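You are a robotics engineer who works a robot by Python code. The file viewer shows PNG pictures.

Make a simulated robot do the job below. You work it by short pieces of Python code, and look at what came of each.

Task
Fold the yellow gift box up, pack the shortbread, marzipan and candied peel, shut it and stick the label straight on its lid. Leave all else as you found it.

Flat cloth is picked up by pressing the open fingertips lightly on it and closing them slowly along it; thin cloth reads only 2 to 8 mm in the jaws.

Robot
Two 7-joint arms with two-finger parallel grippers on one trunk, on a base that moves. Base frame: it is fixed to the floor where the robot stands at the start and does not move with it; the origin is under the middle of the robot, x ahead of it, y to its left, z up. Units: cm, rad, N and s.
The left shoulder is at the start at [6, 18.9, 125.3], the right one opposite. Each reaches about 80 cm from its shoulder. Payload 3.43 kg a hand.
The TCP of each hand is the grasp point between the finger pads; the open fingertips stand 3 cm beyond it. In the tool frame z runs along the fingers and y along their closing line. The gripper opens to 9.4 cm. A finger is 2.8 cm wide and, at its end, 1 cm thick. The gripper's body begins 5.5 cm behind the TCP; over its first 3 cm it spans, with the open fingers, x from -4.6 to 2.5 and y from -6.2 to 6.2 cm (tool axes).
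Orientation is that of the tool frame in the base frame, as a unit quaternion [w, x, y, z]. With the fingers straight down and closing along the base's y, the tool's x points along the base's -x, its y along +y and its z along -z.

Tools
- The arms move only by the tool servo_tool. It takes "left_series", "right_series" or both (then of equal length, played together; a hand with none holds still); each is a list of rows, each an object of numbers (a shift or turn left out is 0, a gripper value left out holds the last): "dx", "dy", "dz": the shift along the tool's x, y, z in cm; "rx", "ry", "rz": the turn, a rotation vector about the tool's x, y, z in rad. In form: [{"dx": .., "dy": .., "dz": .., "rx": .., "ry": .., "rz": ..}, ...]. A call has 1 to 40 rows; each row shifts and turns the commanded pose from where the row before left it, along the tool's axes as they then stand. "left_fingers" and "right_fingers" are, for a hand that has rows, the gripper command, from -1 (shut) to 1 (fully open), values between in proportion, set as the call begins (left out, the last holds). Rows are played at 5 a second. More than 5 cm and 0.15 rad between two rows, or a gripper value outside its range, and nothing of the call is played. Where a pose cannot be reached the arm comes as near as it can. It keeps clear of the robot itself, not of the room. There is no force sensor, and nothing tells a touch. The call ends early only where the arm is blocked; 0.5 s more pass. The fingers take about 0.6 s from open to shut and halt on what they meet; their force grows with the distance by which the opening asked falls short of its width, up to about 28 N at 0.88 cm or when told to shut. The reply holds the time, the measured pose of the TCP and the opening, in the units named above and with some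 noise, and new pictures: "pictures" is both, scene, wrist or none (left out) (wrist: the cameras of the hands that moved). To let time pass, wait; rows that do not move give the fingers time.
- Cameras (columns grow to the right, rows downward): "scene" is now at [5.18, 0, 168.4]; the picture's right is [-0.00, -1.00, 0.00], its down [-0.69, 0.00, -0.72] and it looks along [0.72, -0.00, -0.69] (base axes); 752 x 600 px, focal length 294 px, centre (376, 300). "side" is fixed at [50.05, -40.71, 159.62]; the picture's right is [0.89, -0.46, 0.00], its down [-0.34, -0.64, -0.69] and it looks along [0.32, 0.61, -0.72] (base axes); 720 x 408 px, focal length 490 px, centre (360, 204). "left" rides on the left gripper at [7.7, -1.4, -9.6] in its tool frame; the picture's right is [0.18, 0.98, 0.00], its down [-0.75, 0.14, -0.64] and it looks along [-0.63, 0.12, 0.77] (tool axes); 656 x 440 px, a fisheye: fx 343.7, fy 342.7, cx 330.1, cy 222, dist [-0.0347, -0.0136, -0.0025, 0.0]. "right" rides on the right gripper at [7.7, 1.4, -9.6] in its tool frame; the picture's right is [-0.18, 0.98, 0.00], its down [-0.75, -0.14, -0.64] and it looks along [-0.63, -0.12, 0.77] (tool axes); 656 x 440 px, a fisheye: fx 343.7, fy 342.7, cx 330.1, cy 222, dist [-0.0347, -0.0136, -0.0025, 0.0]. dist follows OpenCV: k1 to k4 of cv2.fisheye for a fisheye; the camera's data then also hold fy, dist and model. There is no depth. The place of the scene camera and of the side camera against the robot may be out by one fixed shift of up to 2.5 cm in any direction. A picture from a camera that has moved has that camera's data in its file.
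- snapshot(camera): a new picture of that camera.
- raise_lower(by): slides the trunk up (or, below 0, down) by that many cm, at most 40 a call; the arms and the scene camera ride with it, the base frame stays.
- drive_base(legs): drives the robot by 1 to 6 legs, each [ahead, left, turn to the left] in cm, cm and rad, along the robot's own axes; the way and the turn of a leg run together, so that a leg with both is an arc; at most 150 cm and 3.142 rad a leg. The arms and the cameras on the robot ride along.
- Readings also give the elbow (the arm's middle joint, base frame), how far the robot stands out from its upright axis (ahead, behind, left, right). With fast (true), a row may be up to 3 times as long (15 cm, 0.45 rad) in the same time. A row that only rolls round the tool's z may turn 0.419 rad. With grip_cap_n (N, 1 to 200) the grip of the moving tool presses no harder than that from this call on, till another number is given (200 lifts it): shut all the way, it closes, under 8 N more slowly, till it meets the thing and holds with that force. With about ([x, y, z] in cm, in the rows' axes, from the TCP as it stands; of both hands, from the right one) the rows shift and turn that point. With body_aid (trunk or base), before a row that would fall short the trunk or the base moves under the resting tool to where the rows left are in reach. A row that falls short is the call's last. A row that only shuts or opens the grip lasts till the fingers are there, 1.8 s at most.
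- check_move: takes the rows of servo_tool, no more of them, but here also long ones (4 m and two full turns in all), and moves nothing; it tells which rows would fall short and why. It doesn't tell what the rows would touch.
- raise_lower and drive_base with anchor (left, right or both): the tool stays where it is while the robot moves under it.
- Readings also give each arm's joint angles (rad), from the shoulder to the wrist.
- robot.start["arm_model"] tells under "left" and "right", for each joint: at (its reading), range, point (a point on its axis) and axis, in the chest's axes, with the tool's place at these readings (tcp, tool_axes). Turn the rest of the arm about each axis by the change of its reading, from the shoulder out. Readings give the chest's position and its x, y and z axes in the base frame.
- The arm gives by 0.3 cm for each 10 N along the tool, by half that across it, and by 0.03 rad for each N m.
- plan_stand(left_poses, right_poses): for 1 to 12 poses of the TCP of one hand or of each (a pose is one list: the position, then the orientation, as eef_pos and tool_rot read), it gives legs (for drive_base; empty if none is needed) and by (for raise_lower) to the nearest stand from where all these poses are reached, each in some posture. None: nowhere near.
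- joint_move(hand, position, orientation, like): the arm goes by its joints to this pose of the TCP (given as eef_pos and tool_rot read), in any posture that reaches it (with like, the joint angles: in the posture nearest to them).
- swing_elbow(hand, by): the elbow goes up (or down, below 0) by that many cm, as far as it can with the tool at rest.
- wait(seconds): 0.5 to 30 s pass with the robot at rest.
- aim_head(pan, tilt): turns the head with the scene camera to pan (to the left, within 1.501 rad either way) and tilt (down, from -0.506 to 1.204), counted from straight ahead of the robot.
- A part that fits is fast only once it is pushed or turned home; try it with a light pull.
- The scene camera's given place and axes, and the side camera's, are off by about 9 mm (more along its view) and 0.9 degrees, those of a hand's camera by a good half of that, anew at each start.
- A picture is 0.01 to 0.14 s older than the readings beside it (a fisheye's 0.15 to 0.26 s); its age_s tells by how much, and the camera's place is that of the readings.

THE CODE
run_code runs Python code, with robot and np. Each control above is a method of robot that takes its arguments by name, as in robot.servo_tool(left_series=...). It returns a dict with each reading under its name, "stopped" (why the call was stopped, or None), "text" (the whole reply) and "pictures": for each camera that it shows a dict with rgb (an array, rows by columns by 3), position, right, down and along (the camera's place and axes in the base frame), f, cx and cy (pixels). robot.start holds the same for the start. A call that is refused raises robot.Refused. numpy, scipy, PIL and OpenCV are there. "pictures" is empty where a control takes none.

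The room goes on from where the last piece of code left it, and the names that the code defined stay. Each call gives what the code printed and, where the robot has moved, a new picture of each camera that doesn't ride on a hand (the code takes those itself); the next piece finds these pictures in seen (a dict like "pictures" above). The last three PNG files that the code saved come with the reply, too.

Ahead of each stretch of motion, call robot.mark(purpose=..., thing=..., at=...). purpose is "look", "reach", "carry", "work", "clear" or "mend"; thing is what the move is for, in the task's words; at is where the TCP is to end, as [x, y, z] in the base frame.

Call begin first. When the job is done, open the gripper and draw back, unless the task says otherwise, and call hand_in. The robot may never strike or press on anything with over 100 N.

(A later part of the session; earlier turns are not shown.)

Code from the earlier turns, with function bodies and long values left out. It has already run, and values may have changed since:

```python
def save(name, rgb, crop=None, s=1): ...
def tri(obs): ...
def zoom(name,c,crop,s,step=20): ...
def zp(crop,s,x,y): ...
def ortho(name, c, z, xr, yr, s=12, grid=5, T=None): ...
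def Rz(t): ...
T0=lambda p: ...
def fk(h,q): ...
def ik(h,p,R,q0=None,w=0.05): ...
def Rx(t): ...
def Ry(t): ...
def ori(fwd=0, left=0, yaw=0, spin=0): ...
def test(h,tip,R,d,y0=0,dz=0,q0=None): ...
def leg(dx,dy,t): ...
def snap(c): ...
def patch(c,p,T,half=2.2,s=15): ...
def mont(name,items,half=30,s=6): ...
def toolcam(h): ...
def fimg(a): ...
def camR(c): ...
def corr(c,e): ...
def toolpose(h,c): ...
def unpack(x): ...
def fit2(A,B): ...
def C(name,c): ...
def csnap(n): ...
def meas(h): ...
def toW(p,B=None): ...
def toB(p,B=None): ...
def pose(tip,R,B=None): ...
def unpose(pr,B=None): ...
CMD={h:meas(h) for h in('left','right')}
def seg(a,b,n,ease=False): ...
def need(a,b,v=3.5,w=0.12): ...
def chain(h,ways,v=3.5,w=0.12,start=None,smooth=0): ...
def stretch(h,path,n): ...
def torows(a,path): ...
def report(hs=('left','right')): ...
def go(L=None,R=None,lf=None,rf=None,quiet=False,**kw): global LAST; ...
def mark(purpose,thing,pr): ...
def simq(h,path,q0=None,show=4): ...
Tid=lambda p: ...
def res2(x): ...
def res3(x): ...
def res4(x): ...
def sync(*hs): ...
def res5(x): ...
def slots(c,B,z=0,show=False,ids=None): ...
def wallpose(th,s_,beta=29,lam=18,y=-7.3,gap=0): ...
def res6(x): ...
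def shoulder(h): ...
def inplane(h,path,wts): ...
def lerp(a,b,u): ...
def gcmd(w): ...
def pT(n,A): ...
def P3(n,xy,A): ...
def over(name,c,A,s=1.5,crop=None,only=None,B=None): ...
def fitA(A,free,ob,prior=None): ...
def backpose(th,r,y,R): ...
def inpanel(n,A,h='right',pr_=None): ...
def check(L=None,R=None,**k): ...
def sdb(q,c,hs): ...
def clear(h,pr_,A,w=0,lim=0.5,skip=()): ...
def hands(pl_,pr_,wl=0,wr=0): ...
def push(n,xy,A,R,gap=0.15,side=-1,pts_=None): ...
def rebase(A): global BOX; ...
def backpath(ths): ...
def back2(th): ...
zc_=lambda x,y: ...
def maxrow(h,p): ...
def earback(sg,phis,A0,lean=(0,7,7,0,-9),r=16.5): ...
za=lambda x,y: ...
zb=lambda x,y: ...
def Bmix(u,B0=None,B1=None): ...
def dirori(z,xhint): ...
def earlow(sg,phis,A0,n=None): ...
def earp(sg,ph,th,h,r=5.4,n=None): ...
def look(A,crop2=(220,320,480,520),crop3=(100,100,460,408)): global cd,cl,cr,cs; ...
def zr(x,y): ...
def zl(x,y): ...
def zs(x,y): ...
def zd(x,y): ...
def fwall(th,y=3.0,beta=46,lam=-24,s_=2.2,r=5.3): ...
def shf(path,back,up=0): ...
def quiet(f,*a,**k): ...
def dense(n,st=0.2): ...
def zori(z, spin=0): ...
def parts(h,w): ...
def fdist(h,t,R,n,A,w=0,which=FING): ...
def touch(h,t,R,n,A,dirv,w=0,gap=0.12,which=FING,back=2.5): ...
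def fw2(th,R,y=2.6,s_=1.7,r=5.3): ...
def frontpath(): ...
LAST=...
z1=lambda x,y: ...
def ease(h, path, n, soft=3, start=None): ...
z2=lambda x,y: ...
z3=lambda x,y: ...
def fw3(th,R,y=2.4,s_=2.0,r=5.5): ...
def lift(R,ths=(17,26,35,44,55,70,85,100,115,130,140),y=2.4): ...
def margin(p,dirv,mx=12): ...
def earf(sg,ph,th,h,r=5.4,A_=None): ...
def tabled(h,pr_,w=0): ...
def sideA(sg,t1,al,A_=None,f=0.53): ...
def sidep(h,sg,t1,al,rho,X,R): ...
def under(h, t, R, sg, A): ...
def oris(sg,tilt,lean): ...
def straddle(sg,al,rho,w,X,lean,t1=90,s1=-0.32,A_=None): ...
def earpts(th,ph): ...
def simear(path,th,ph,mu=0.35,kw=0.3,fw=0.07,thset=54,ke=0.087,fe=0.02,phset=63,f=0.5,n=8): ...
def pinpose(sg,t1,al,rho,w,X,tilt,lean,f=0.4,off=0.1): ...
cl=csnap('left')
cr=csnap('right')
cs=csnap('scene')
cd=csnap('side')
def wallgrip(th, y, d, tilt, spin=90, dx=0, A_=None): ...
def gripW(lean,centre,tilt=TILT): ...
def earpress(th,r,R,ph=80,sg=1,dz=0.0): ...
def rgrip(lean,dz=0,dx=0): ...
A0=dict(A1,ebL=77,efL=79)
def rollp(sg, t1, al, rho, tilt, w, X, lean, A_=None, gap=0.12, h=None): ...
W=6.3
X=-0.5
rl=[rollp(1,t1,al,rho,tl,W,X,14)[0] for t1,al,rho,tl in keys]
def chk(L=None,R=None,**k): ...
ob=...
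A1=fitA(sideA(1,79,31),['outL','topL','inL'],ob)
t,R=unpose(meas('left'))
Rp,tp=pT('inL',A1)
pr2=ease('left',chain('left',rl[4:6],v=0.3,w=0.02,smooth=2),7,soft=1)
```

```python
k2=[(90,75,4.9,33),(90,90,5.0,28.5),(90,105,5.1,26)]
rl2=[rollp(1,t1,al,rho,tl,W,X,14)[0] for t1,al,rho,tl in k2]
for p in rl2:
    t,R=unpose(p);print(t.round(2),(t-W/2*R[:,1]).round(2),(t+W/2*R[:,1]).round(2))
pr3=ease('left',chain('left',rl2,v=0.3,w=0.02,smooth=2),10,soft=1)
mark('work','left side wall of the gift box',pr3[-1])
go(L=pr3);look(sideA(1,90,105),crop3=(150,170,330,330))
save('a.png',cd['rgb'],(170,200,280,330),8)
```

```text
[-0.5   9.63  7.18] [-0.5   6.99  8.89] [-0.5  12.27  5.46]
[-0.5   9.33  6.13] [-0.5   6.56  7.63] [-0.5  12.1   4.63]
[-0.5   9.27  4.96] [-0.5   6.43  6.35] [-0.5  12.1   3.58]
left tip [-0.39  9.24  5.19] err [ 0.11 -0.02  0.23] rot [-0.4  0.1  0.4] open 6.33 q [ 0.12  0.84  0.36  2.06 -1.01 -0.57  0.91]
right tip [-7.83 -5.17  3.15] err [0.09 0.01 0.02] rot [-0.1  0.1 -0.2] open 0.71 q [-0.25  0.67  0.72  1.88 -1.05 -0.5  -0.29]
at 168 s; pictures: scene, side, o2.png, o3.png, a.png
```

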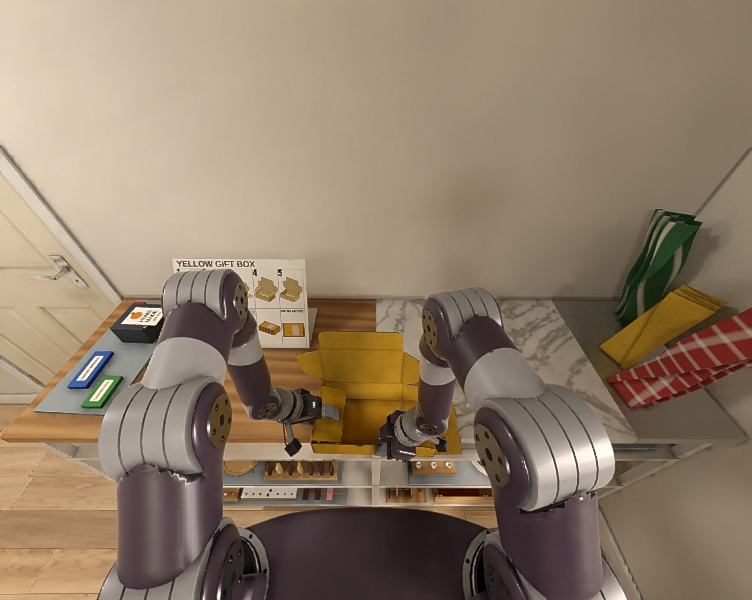

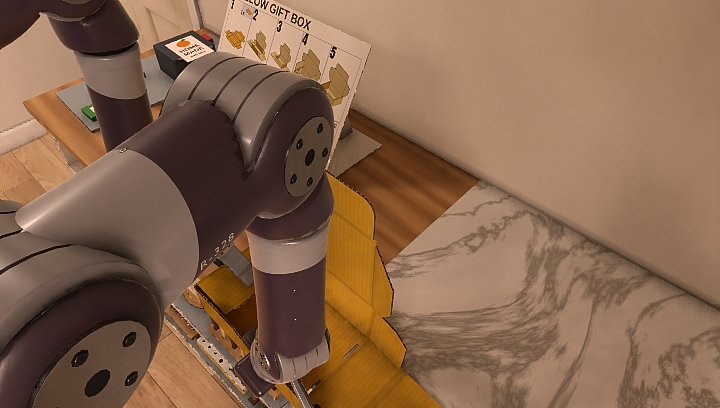

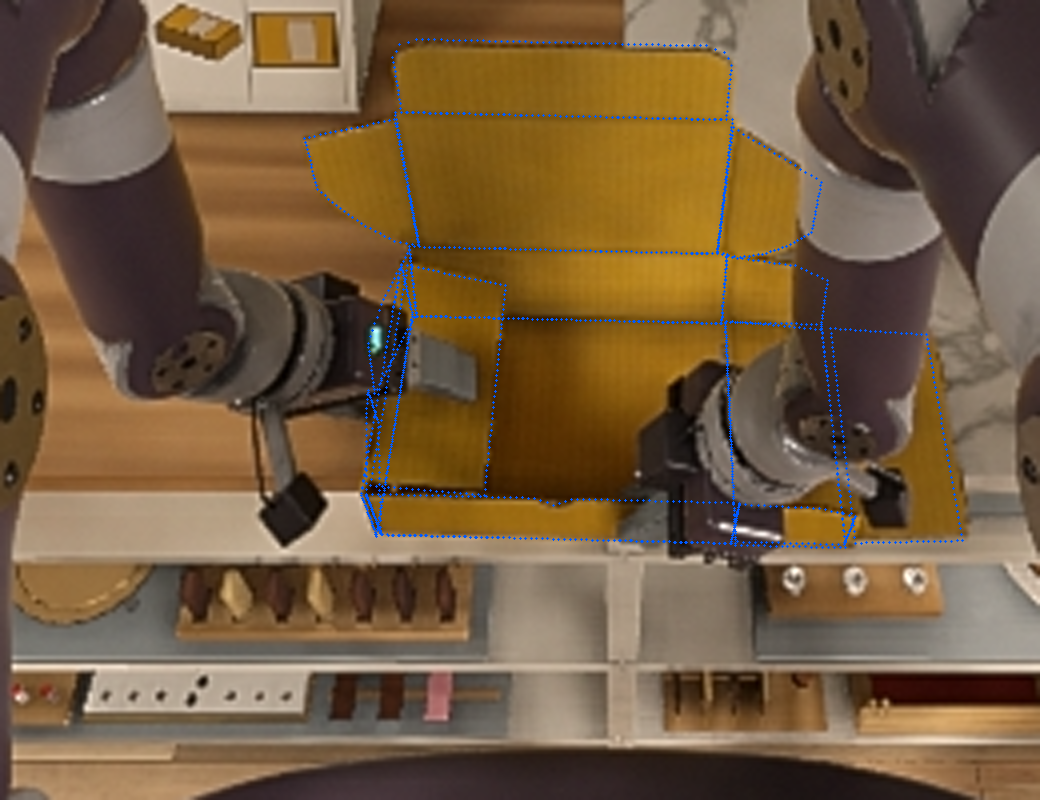

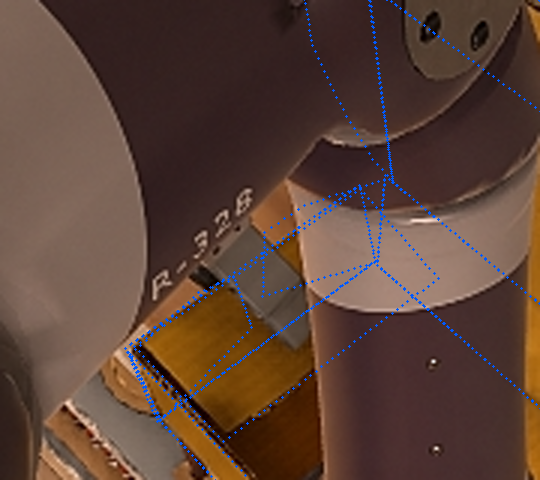

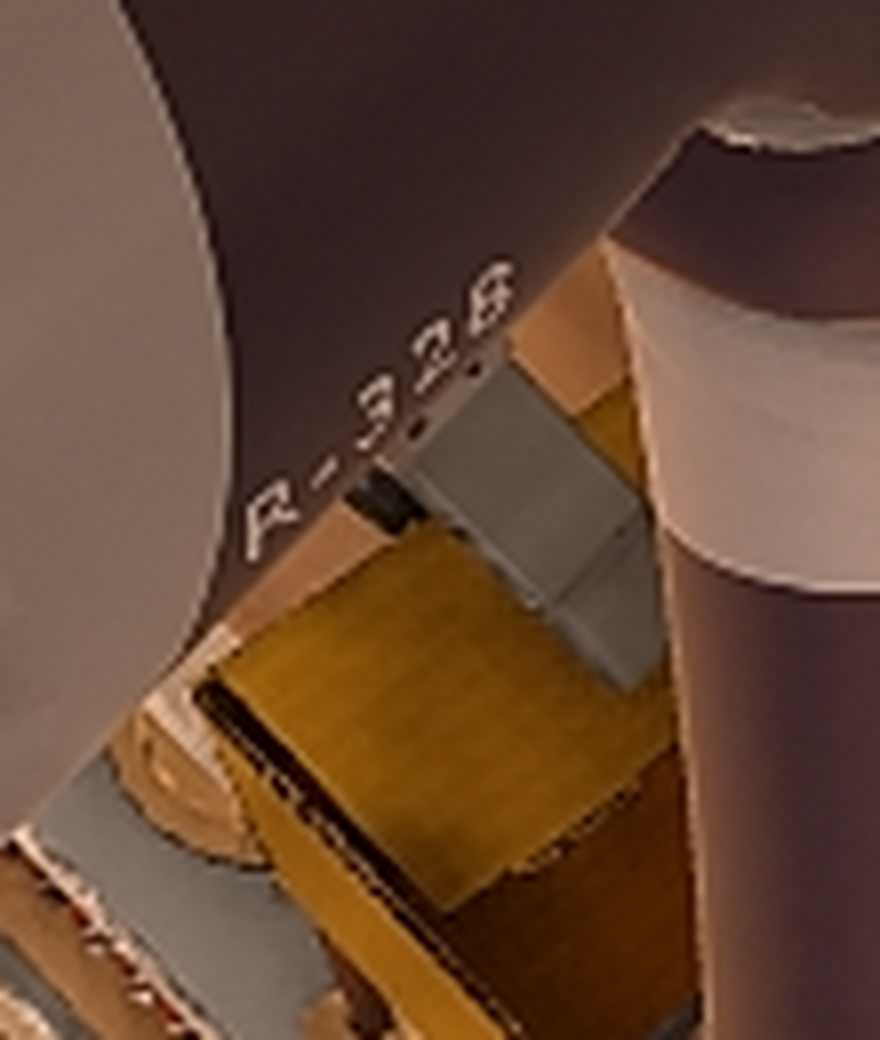

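```python
save('a.png',cl['rgb'],None,2);save('b.png',cr['rgb'],(100,180,400,400),4);save('c.png',cs['rgb'],(295,365,375,460),10)
```

```text
at 168 s; pictures: a.png, b.png, c.png
```

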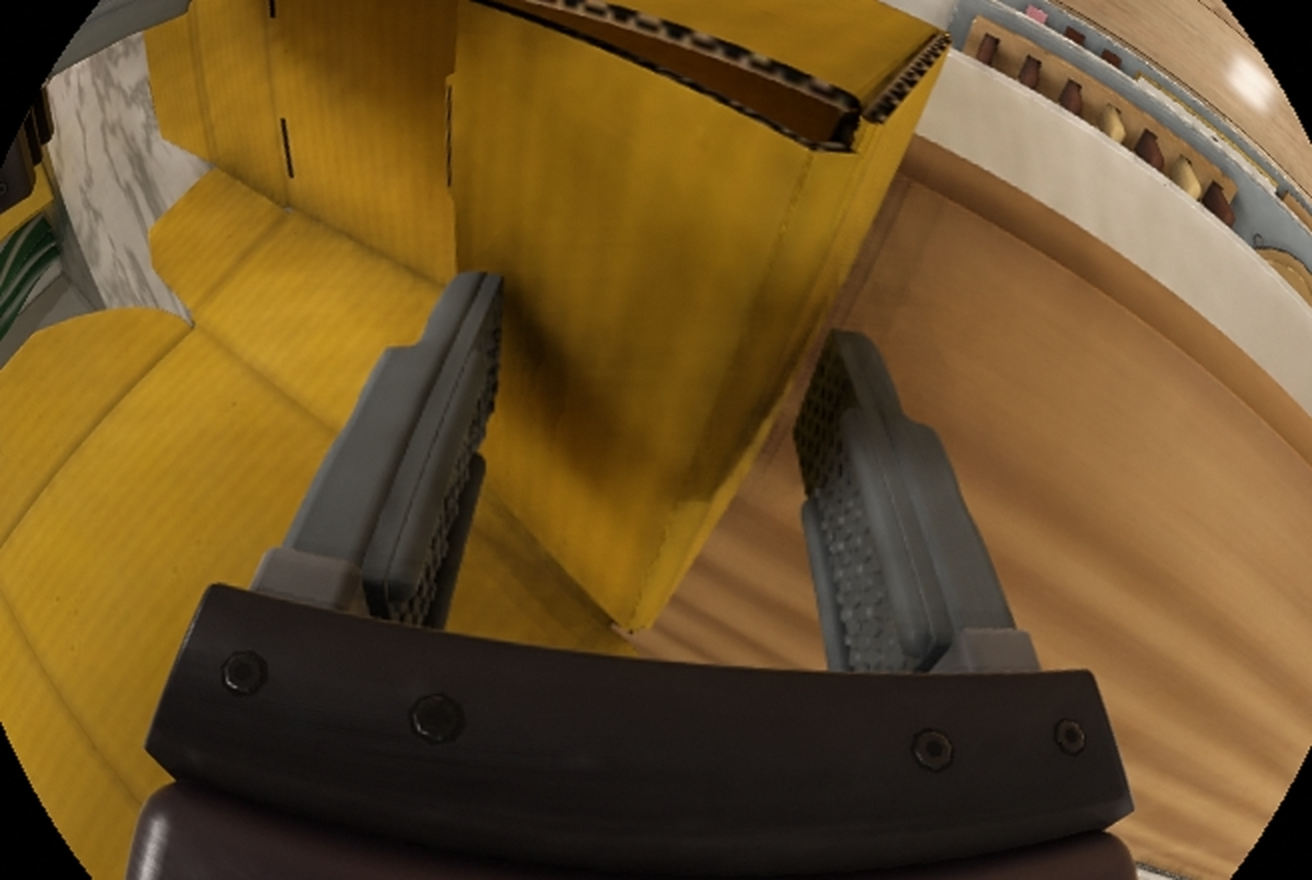

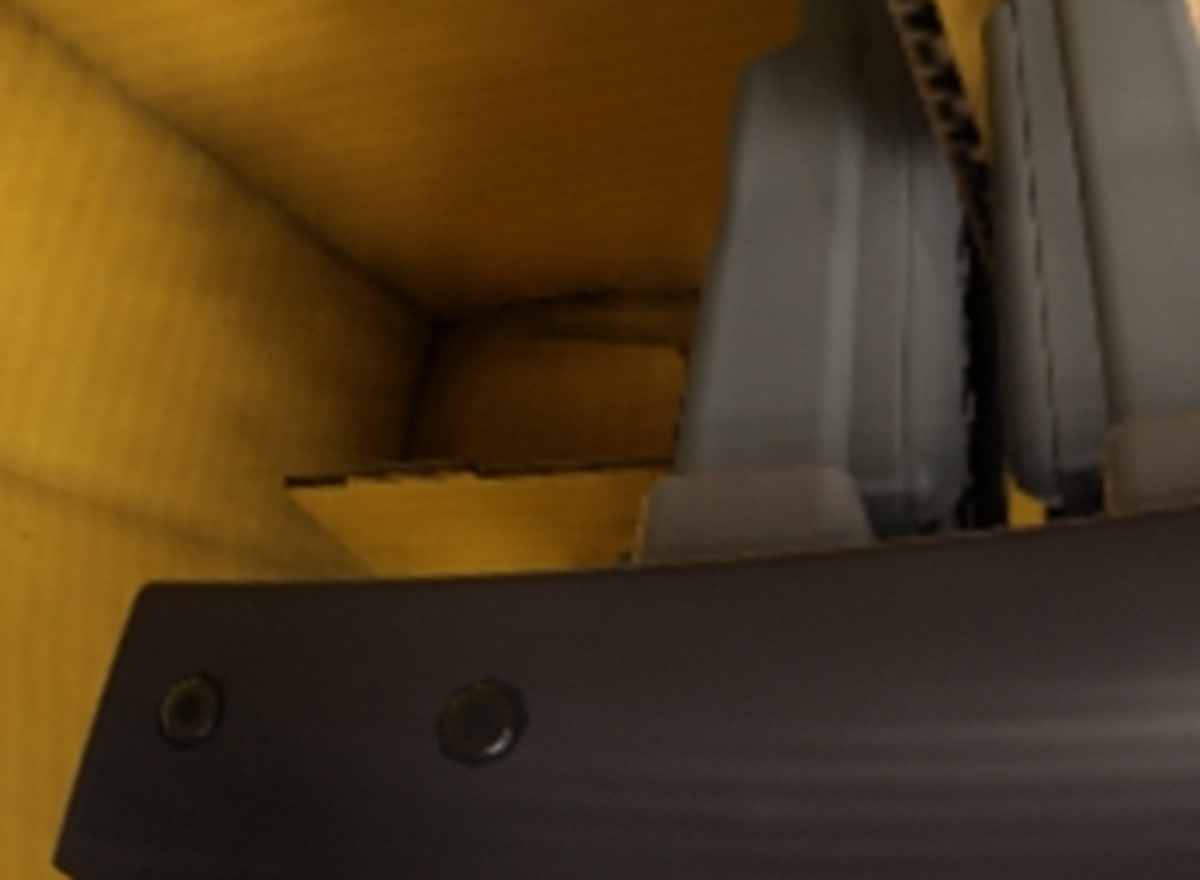

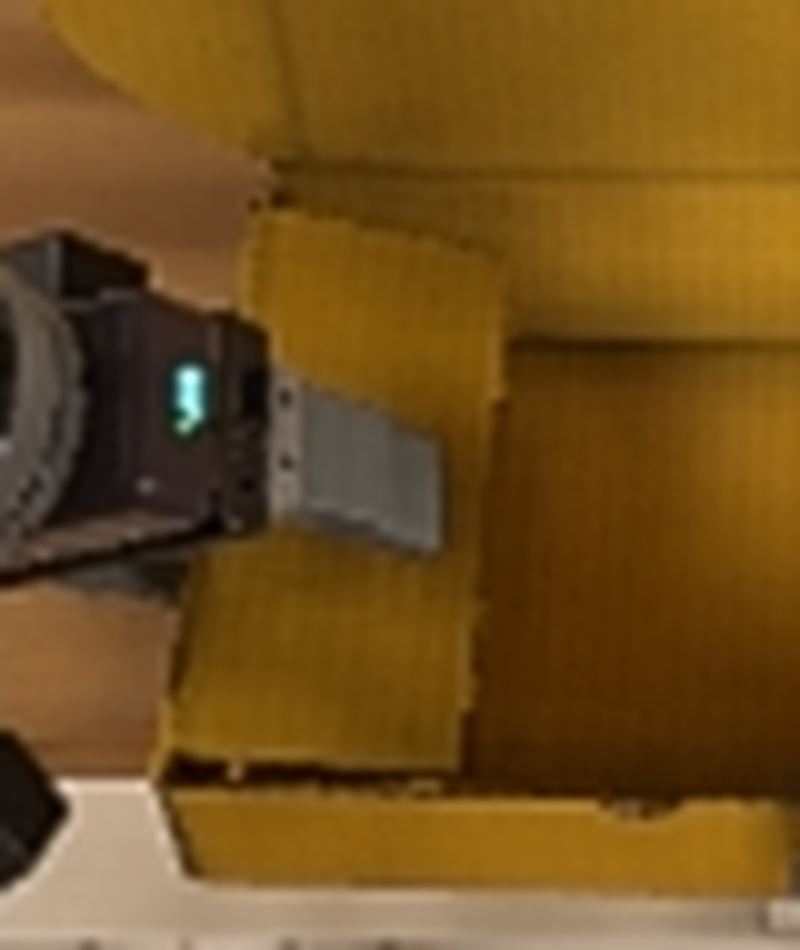

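```python
k3=[pose((X,9.4,4.35),oris(1,19,14)),pose((X,9.65,3.8),oris(1,10,15)),pose((X,10.05,3.35),oris(1,1,16))]
for p in k3:
    t,R=unpose(p);print(t.round(2),(t-W/2*R[:,1]).round(2),(t+W/2*R[:,1]).round(2),clear('left',p,dict(sideA(1,90,125),back=90),W,1.5,skip=('inL','outL','topL','efL','ebL')),hands(p,CMD['right'],W,0.7))
pr4=ease('left',chain('left',k3,v=0.3,w=0.02,smooth=2),8,soft=1)
chk(L=pr4);simq('left',pr4)
mark('work','left side wall of the gift box',pr4[-1])
go(L=pr4);print(LAST['text']);look(sideA(1,88,134),crop3=(150,170,330,330))
```

```text
[-0.5   9.4   4.35] [-0.5   6.42  5.38] [-0.5  12.38  3.32] [] (10.7, 'tip-', 'tip-')
[-0.5   9.65  3.8 ] [-0.5   6.55  4.35] [-0.5  12.75  3.25] [] (10.5, 'mid-', 'tip-')
[-0.5  10.05  3.35] [-0.5  6.9  3.4] [-0.5 13.2  3.3] [] (9.7, 'body', 'blk')
every row is in reach
3 [-0.04  0.76  0.46  2.02 -0.56 -0.43  0.6 ] 0.0 0.0 dq 0.15 wrist [ 34.  18. -13.]
7 [-0.2   0.74  0.51  1.99  0.09 -0.37  0.09] 0.0 0.0 dq 0.10 wrist [ 33.  13. -14.]
left tip [-0.47  9.77  3.94] err [ 0.03 -0.28  0.59] rot [-1.2  0.1  0.2] open 6.4 q [-0.2   0.69  0.56  1.97  0.04 -0.36  0.14]
right tip [-7.88 -5.17  3.16] err [0.04 0.01 0.02] rot [-0.1  0.  -0.2] open 0.71 q [-0.25  0.67  0.72  1.88 -1.04 -0.5  -0.29]
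clock: 170.5
left_eef_pos: [53.69, 8.69, 95.22]
left_tool_rot: [0.14, -0.161, 0.977, 0.004]
left_opening: 6.4
left_joint angles: [-0.197, 0.686, 0.56, 1.97, 0.042, -0.356, 0.145]
left_elbow: [46.49, 7.2, 142.35]
right_eef_pos: [52.47, -8.89, 94.21]
right_tool_rot: [-0.138, 0.792, -0.569, -0.174]
right_opening: 0.71
right_joint angles: [-0.248, 0.672, 0.717, 1.878, -1.045, -0.501, -0.293]
right_elbow: [55.03, -17.49, 140.08]
left joints allow a turn about the tool's z of: [2.967, -2.967]
trunk travel left (down, up): [-85.3, 13.7]
robot x, y, heading: [21.3, -16.0, 0.335]
stands out: [41.5, 26.3, 26.6, 26.9]
chest position: [21.23, -16.09, 128.22]
chest axes: [[0.9442, 0.3295, -0.0001], [-0.3295, 0.9442, 0.0002], [0.0002, -0.0002, 1.0]]
head pan, tilt: [-0.002, 0.764]
at 171 s; pictures: scene, side, o1.png, o2.png, o3.png
```

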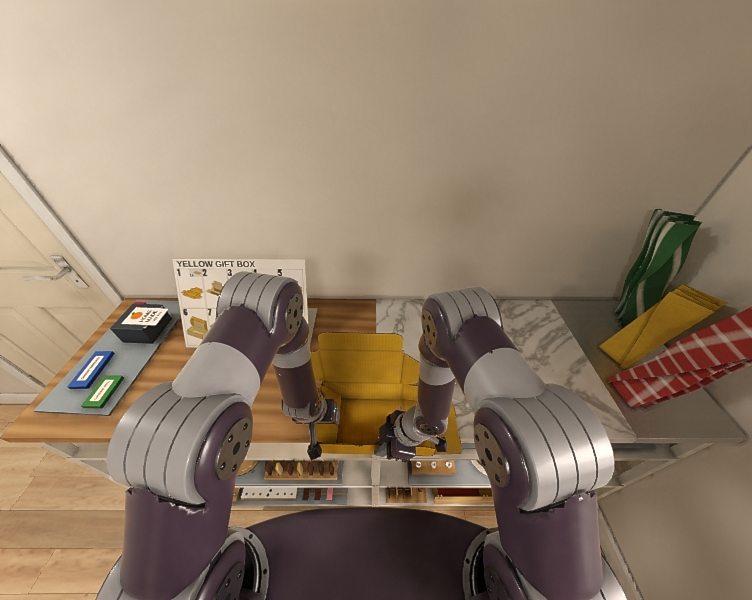

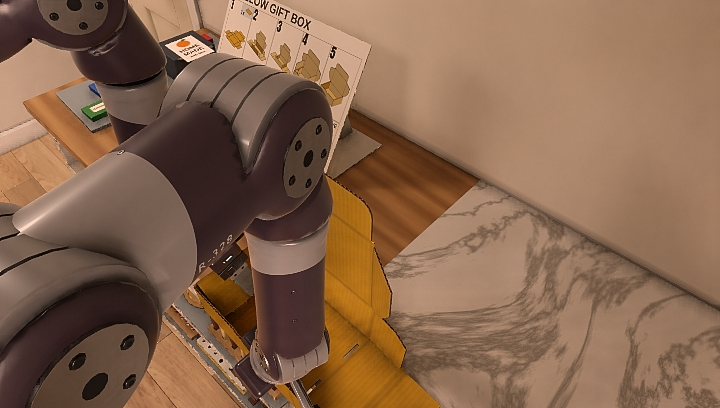

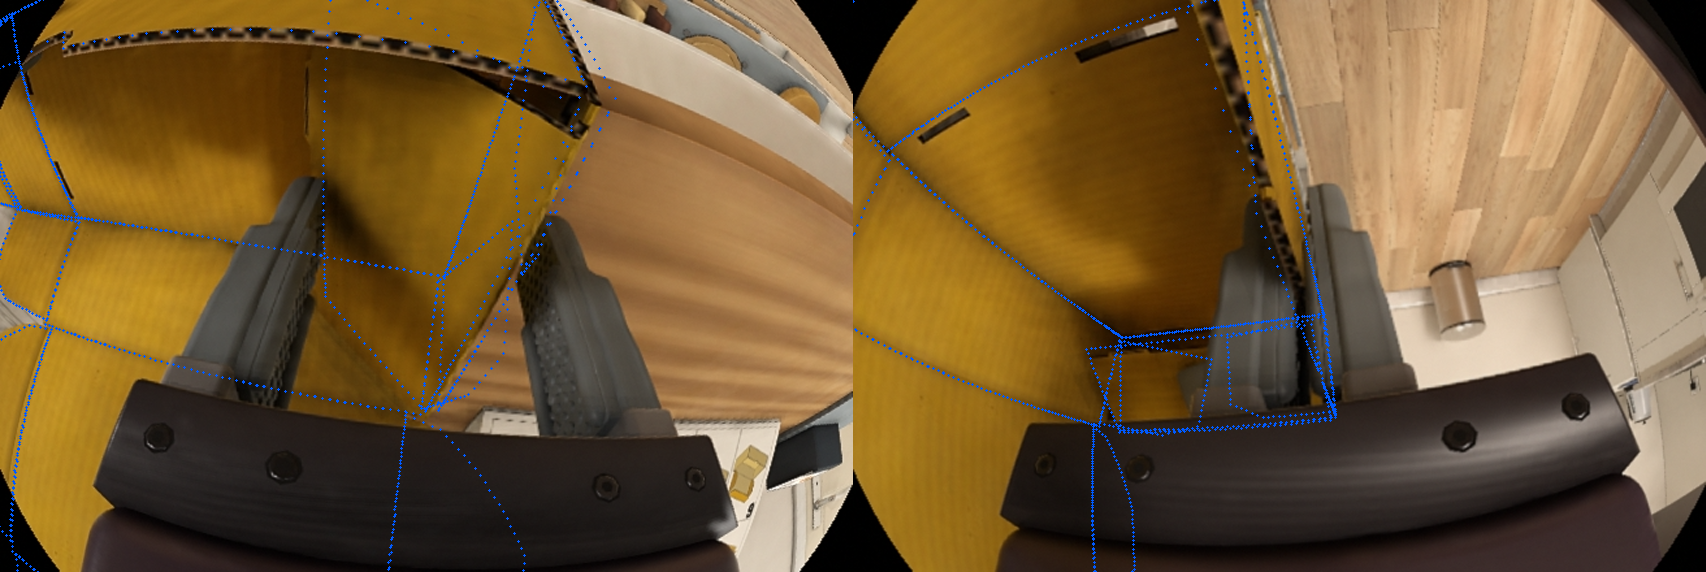

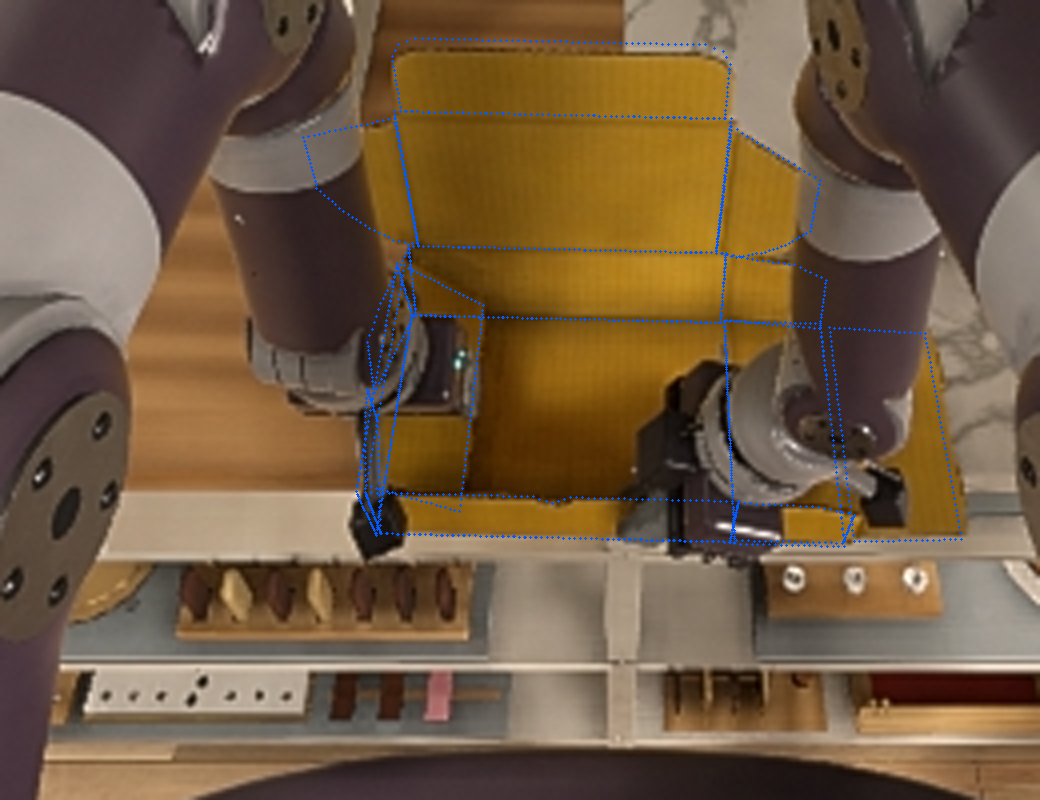

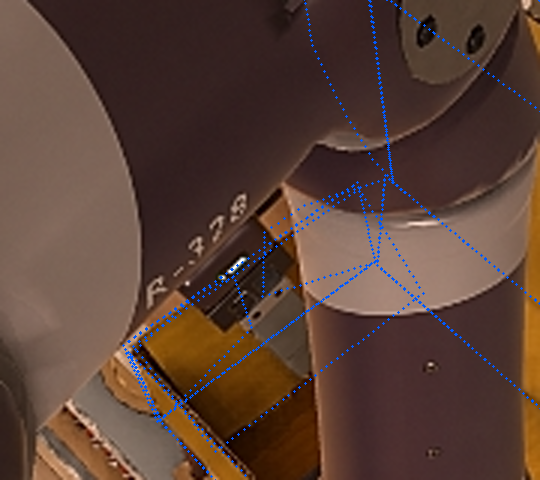

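```python
Rp_=oris(1,0,16)
pr5=[pose((X,10.7,3.15),Rp_),pose((X,11.2,2.85),Rp_),pose((X,11.35,2.7),Rp_)]
pr5+=[pr5[-1]]*3
mark('work','left side wall of the gift box',pr5[-1])
go(L=pr5,lf=-1,grip_cap_n=27);print(LAST['text'][:300]);look(dict(sideA(1,90,180,f=0.5),back=85),crop3=(150,170,330,330))
```

```text
left tip [-0.39 10.58  3.58] err [ 0.11 -0.77  0.88] rot [-1.9 -0.5  0.5] open 3.91 q [-0.17  0.7   0.57  1.96  0.04 -0.38  0.13]
right tip [-7.73 -4.8   3.2 ] err [0.19 0.38 0.07] rot [-0.1 -0.5  0.8] open 0.72 q [-0.26  0.67  0.71  1.87 -1.05 -0.5  -0.3 ]
clock: 171.9
left_eef_pos: [53.43, 9.34, 94.79]
left_tool_rot: [0.144, -0.163, 0.976, 0.006]
left_opening: 3.91
left_joint angles: [-0.173, 0.7, 0.572, 1.96, 0.035, -0.38, 0.133]
left_elbow: [46.98, 8.24, 141.69]
right_eef_pos: [52.63, -8.51, 94.33]
right_tool_rot: [-0.139, 0.797, -0.562, -0.175]
ri
at 172 s; pictures: scene, side, o1.png, o2.png, o3.png
```

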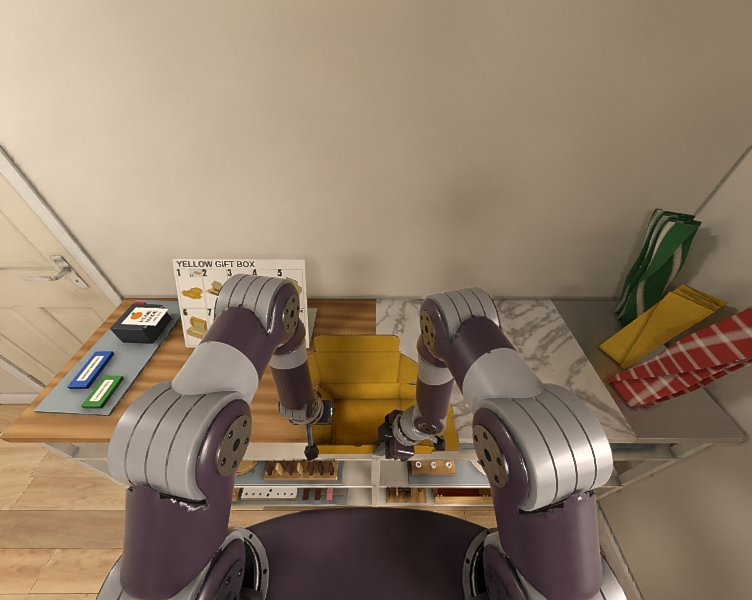

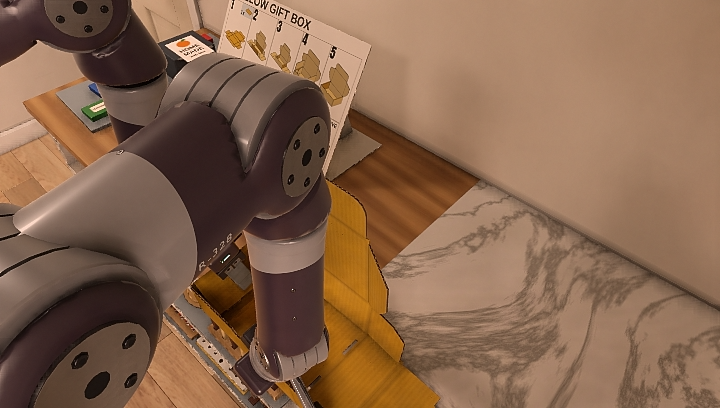

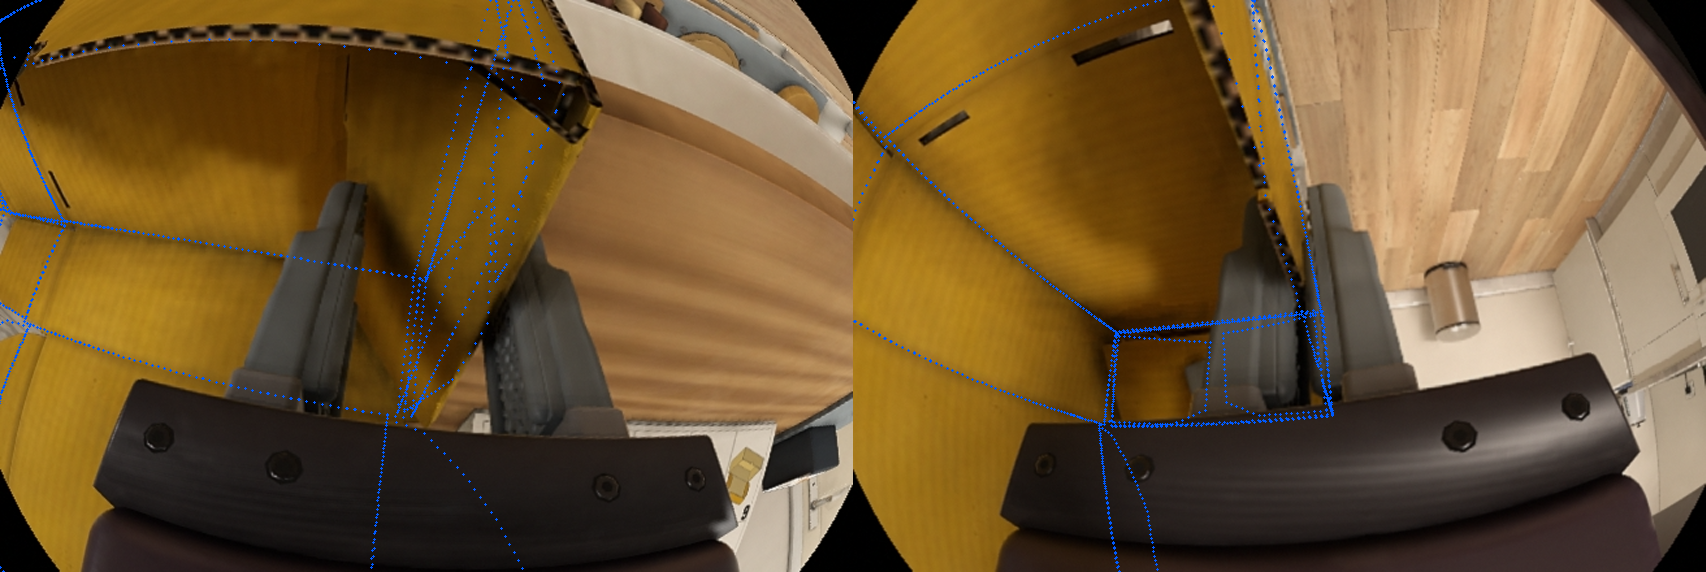

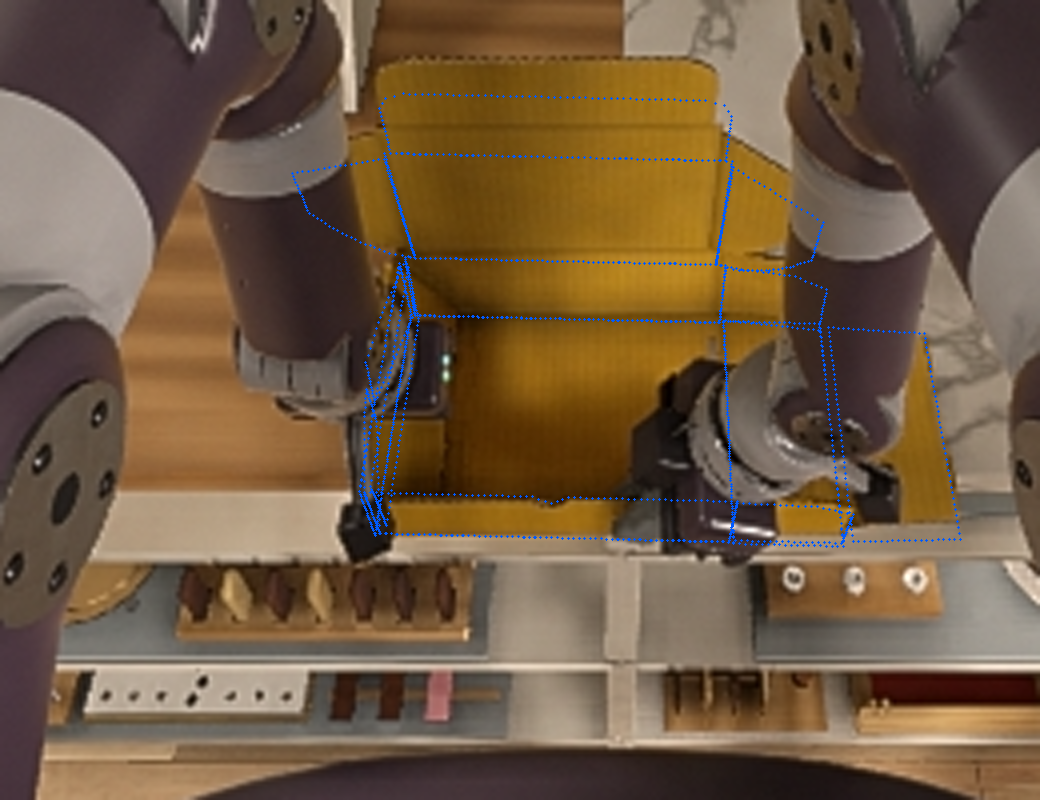

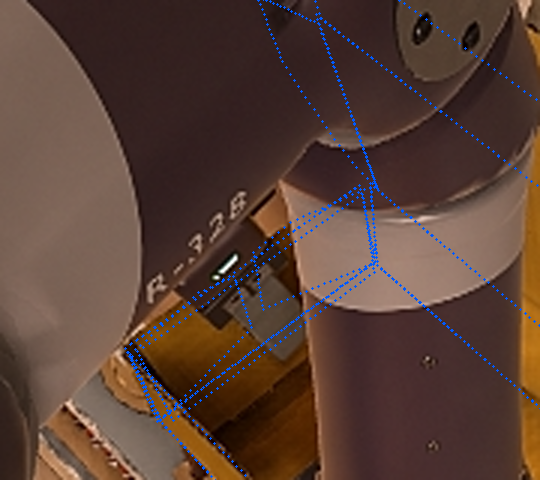

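```python
save('a.png',cl['rgb'],(200,0,520,350),3.5);save('b.png',cr['rgb'],(120,200,340,350),5);save('c.png',cs['rgb'],(295,325,470,465),7)
```

```text
at 172 s; pictures: a.png, b.png, c.png
```

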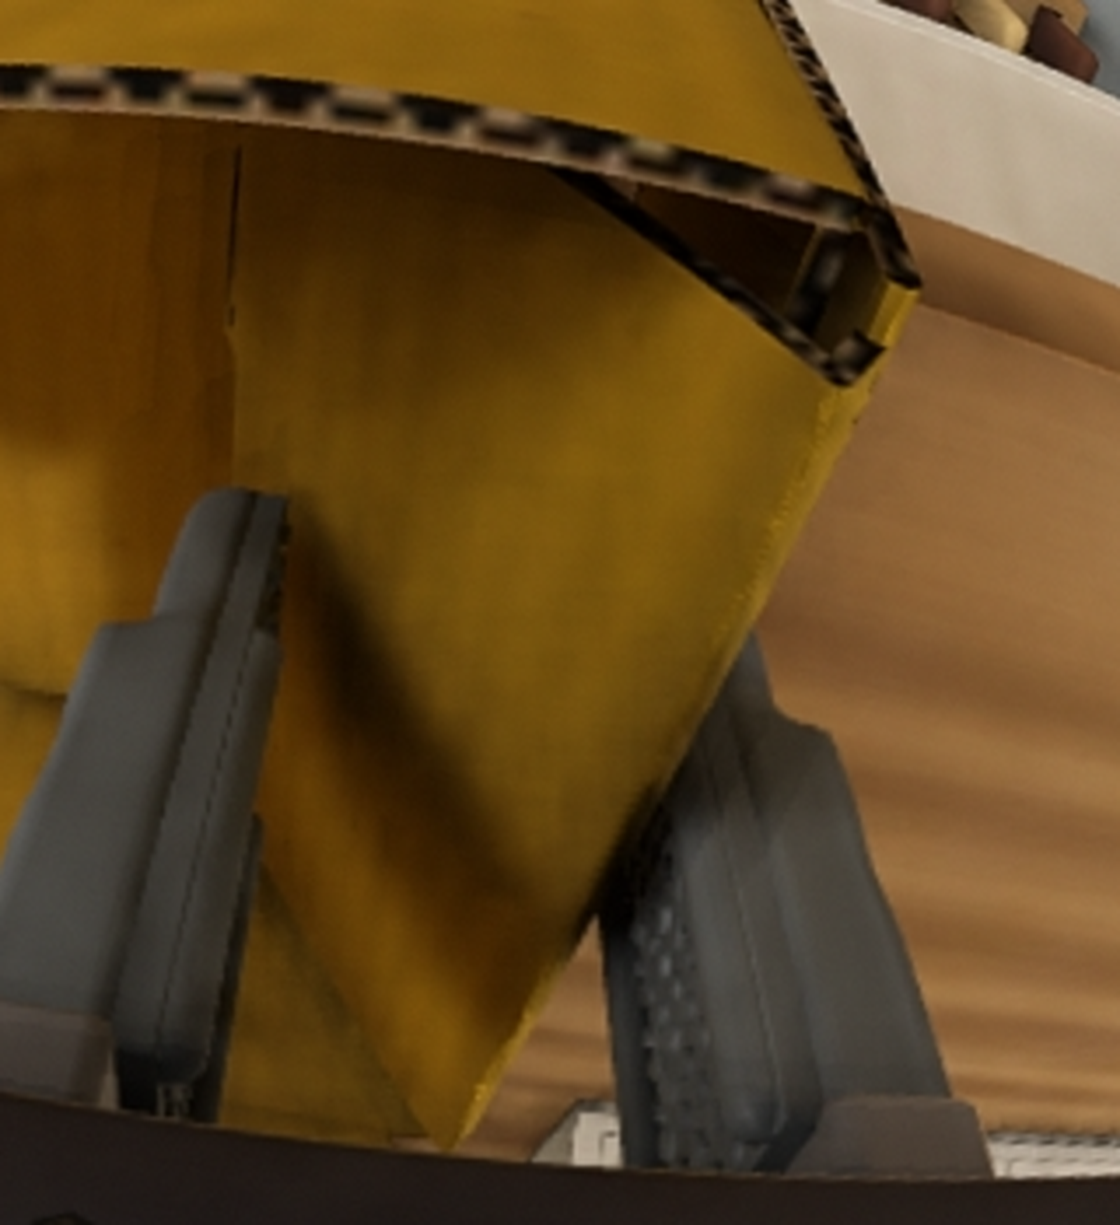

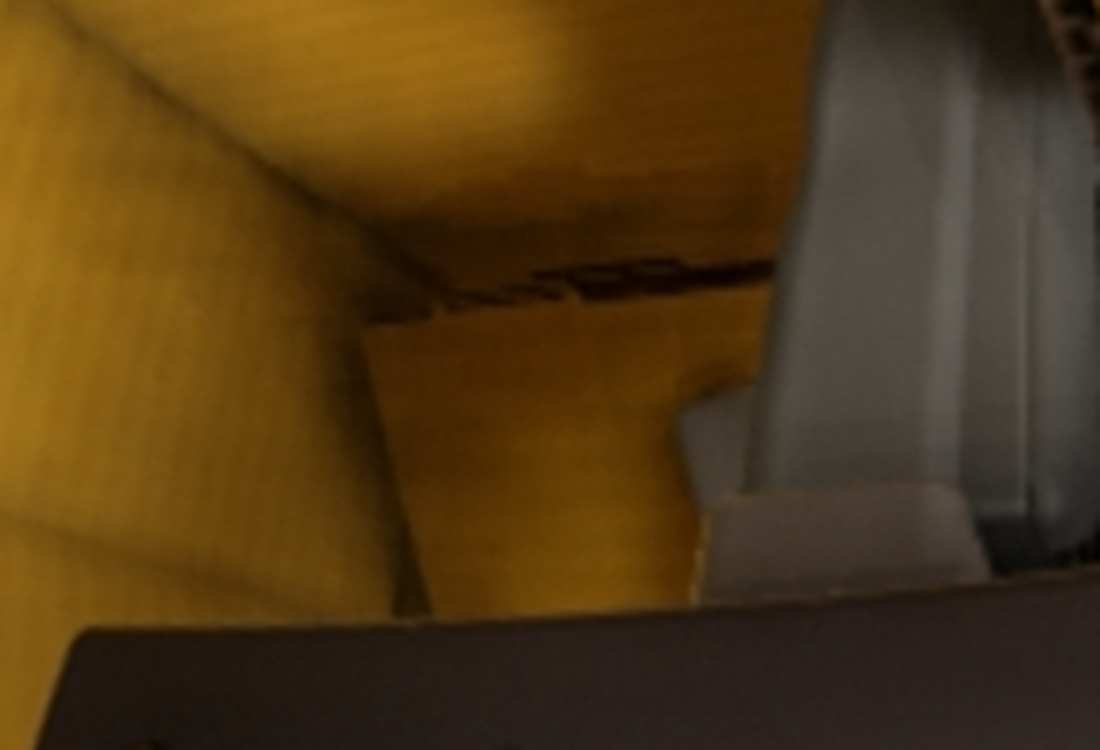

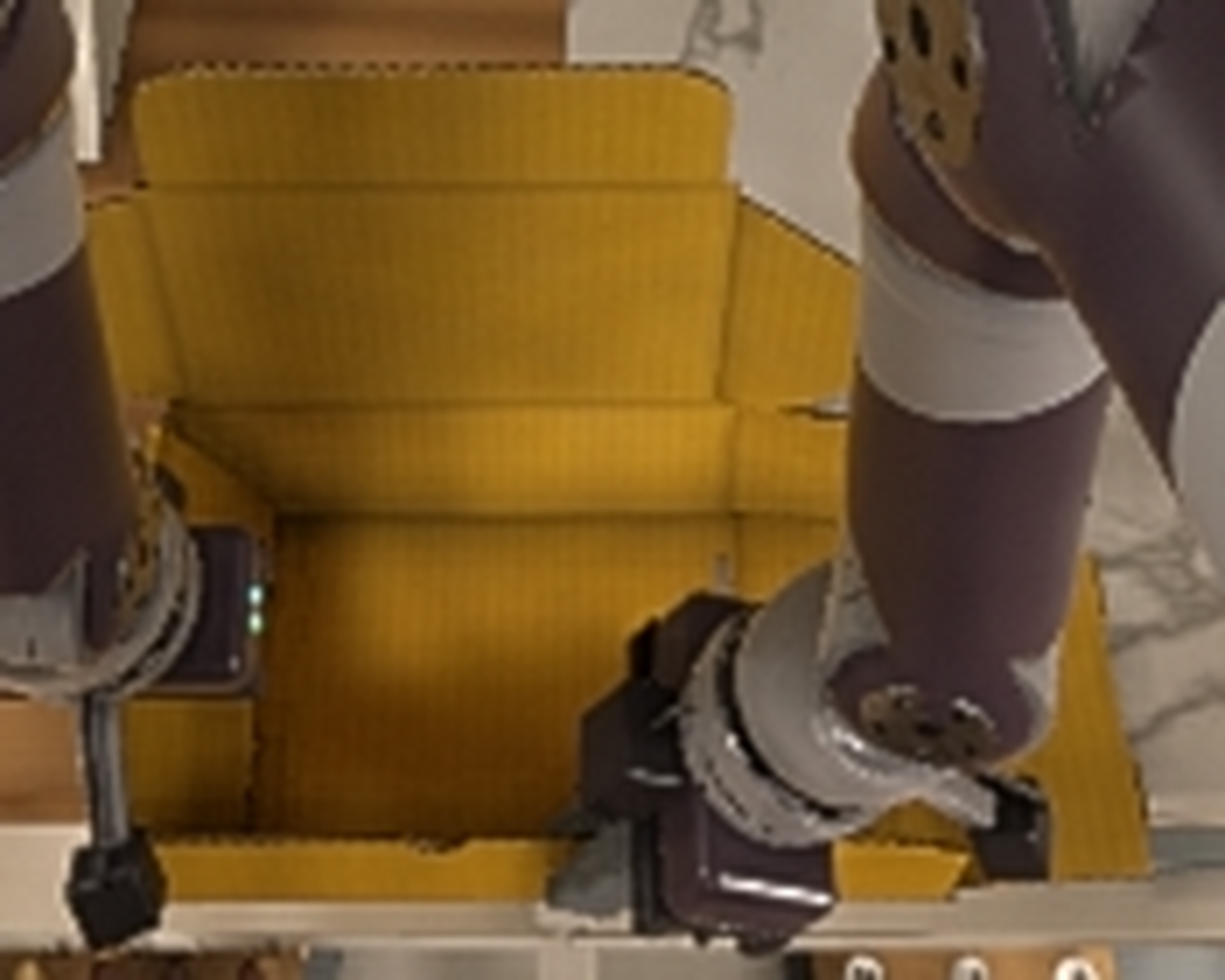

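```python
za=lambda x,y: zp((200,0),3.5,x,y); zb=lambda x,y: zp((120,200),5,x,y); zc=lambda x,y: zp((295,325),7,x,y)
ob=[(cs,'lid',(29.4,10.6),zc(143,188)),(cs,'lid',(29.4,-10.6),zc(735,185)),(cs,'back',(14.65,-10.6),zc(722,402)),(cs,'base',(7.6,-11.6),zc(738,517)),
 (cs,'inR',(-7.1,-26.35),zc(1152,878)),(cs,'inR',(7.1,-26.35),zc(1090,552)),(cs,'front',(-13.6,0),zc(435,850)),
 (cl,'outL',(-7.7,18.7),za(905,285)),(cl,'topL',(-7.4,18.7),za(872,345)),(cl,'topL',(-7.4,19.35),za(843,370)),(cl,'topL',(7.4,19.35),za(450,1150)),(cl,'inL',(-2.5,26.5),za(230,325)),
 (cr,'inL',(7.1,26.35),zb(365,328)),(cl,'base',(4,-11.08),zl(59,189)),(cl,'base',(-4,-11.08),zl(20,93))]
A1=fitA(dict(sideA(1,90,148),back=79),['x','y','yaw','roll','tilt','back','front','outL','topL','inL'],ob)
look(A1,crop3=(150,170,460,408))
t,R=unpose(meas('left'));print(t,R[:,1])
```

```text
{'x': 0.31, 'y': 0.3, 'yaw': 2.2, 'roll': 0.59, 'tilt': -0.88, 'back': 80.27, 'front': 83.79, 'outL': 85.72, 'topL': 36.28, 'inL': 110.34} res [ 0. -0.  1.  0. -1.  0. -2. -0. -1. -1. -3. -4.  1.  0. -1.  1.  3. -5.
 -1.  0.  1. -0.  1.  5. -5. -1. -0. -1. -4. -8.]
[-0.43878376 11.2527124   2.83905097] [-0.008708    0.9999591  -0.00244186]
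at 175 s; pictures: o1.png, o2.png, o3.png
```

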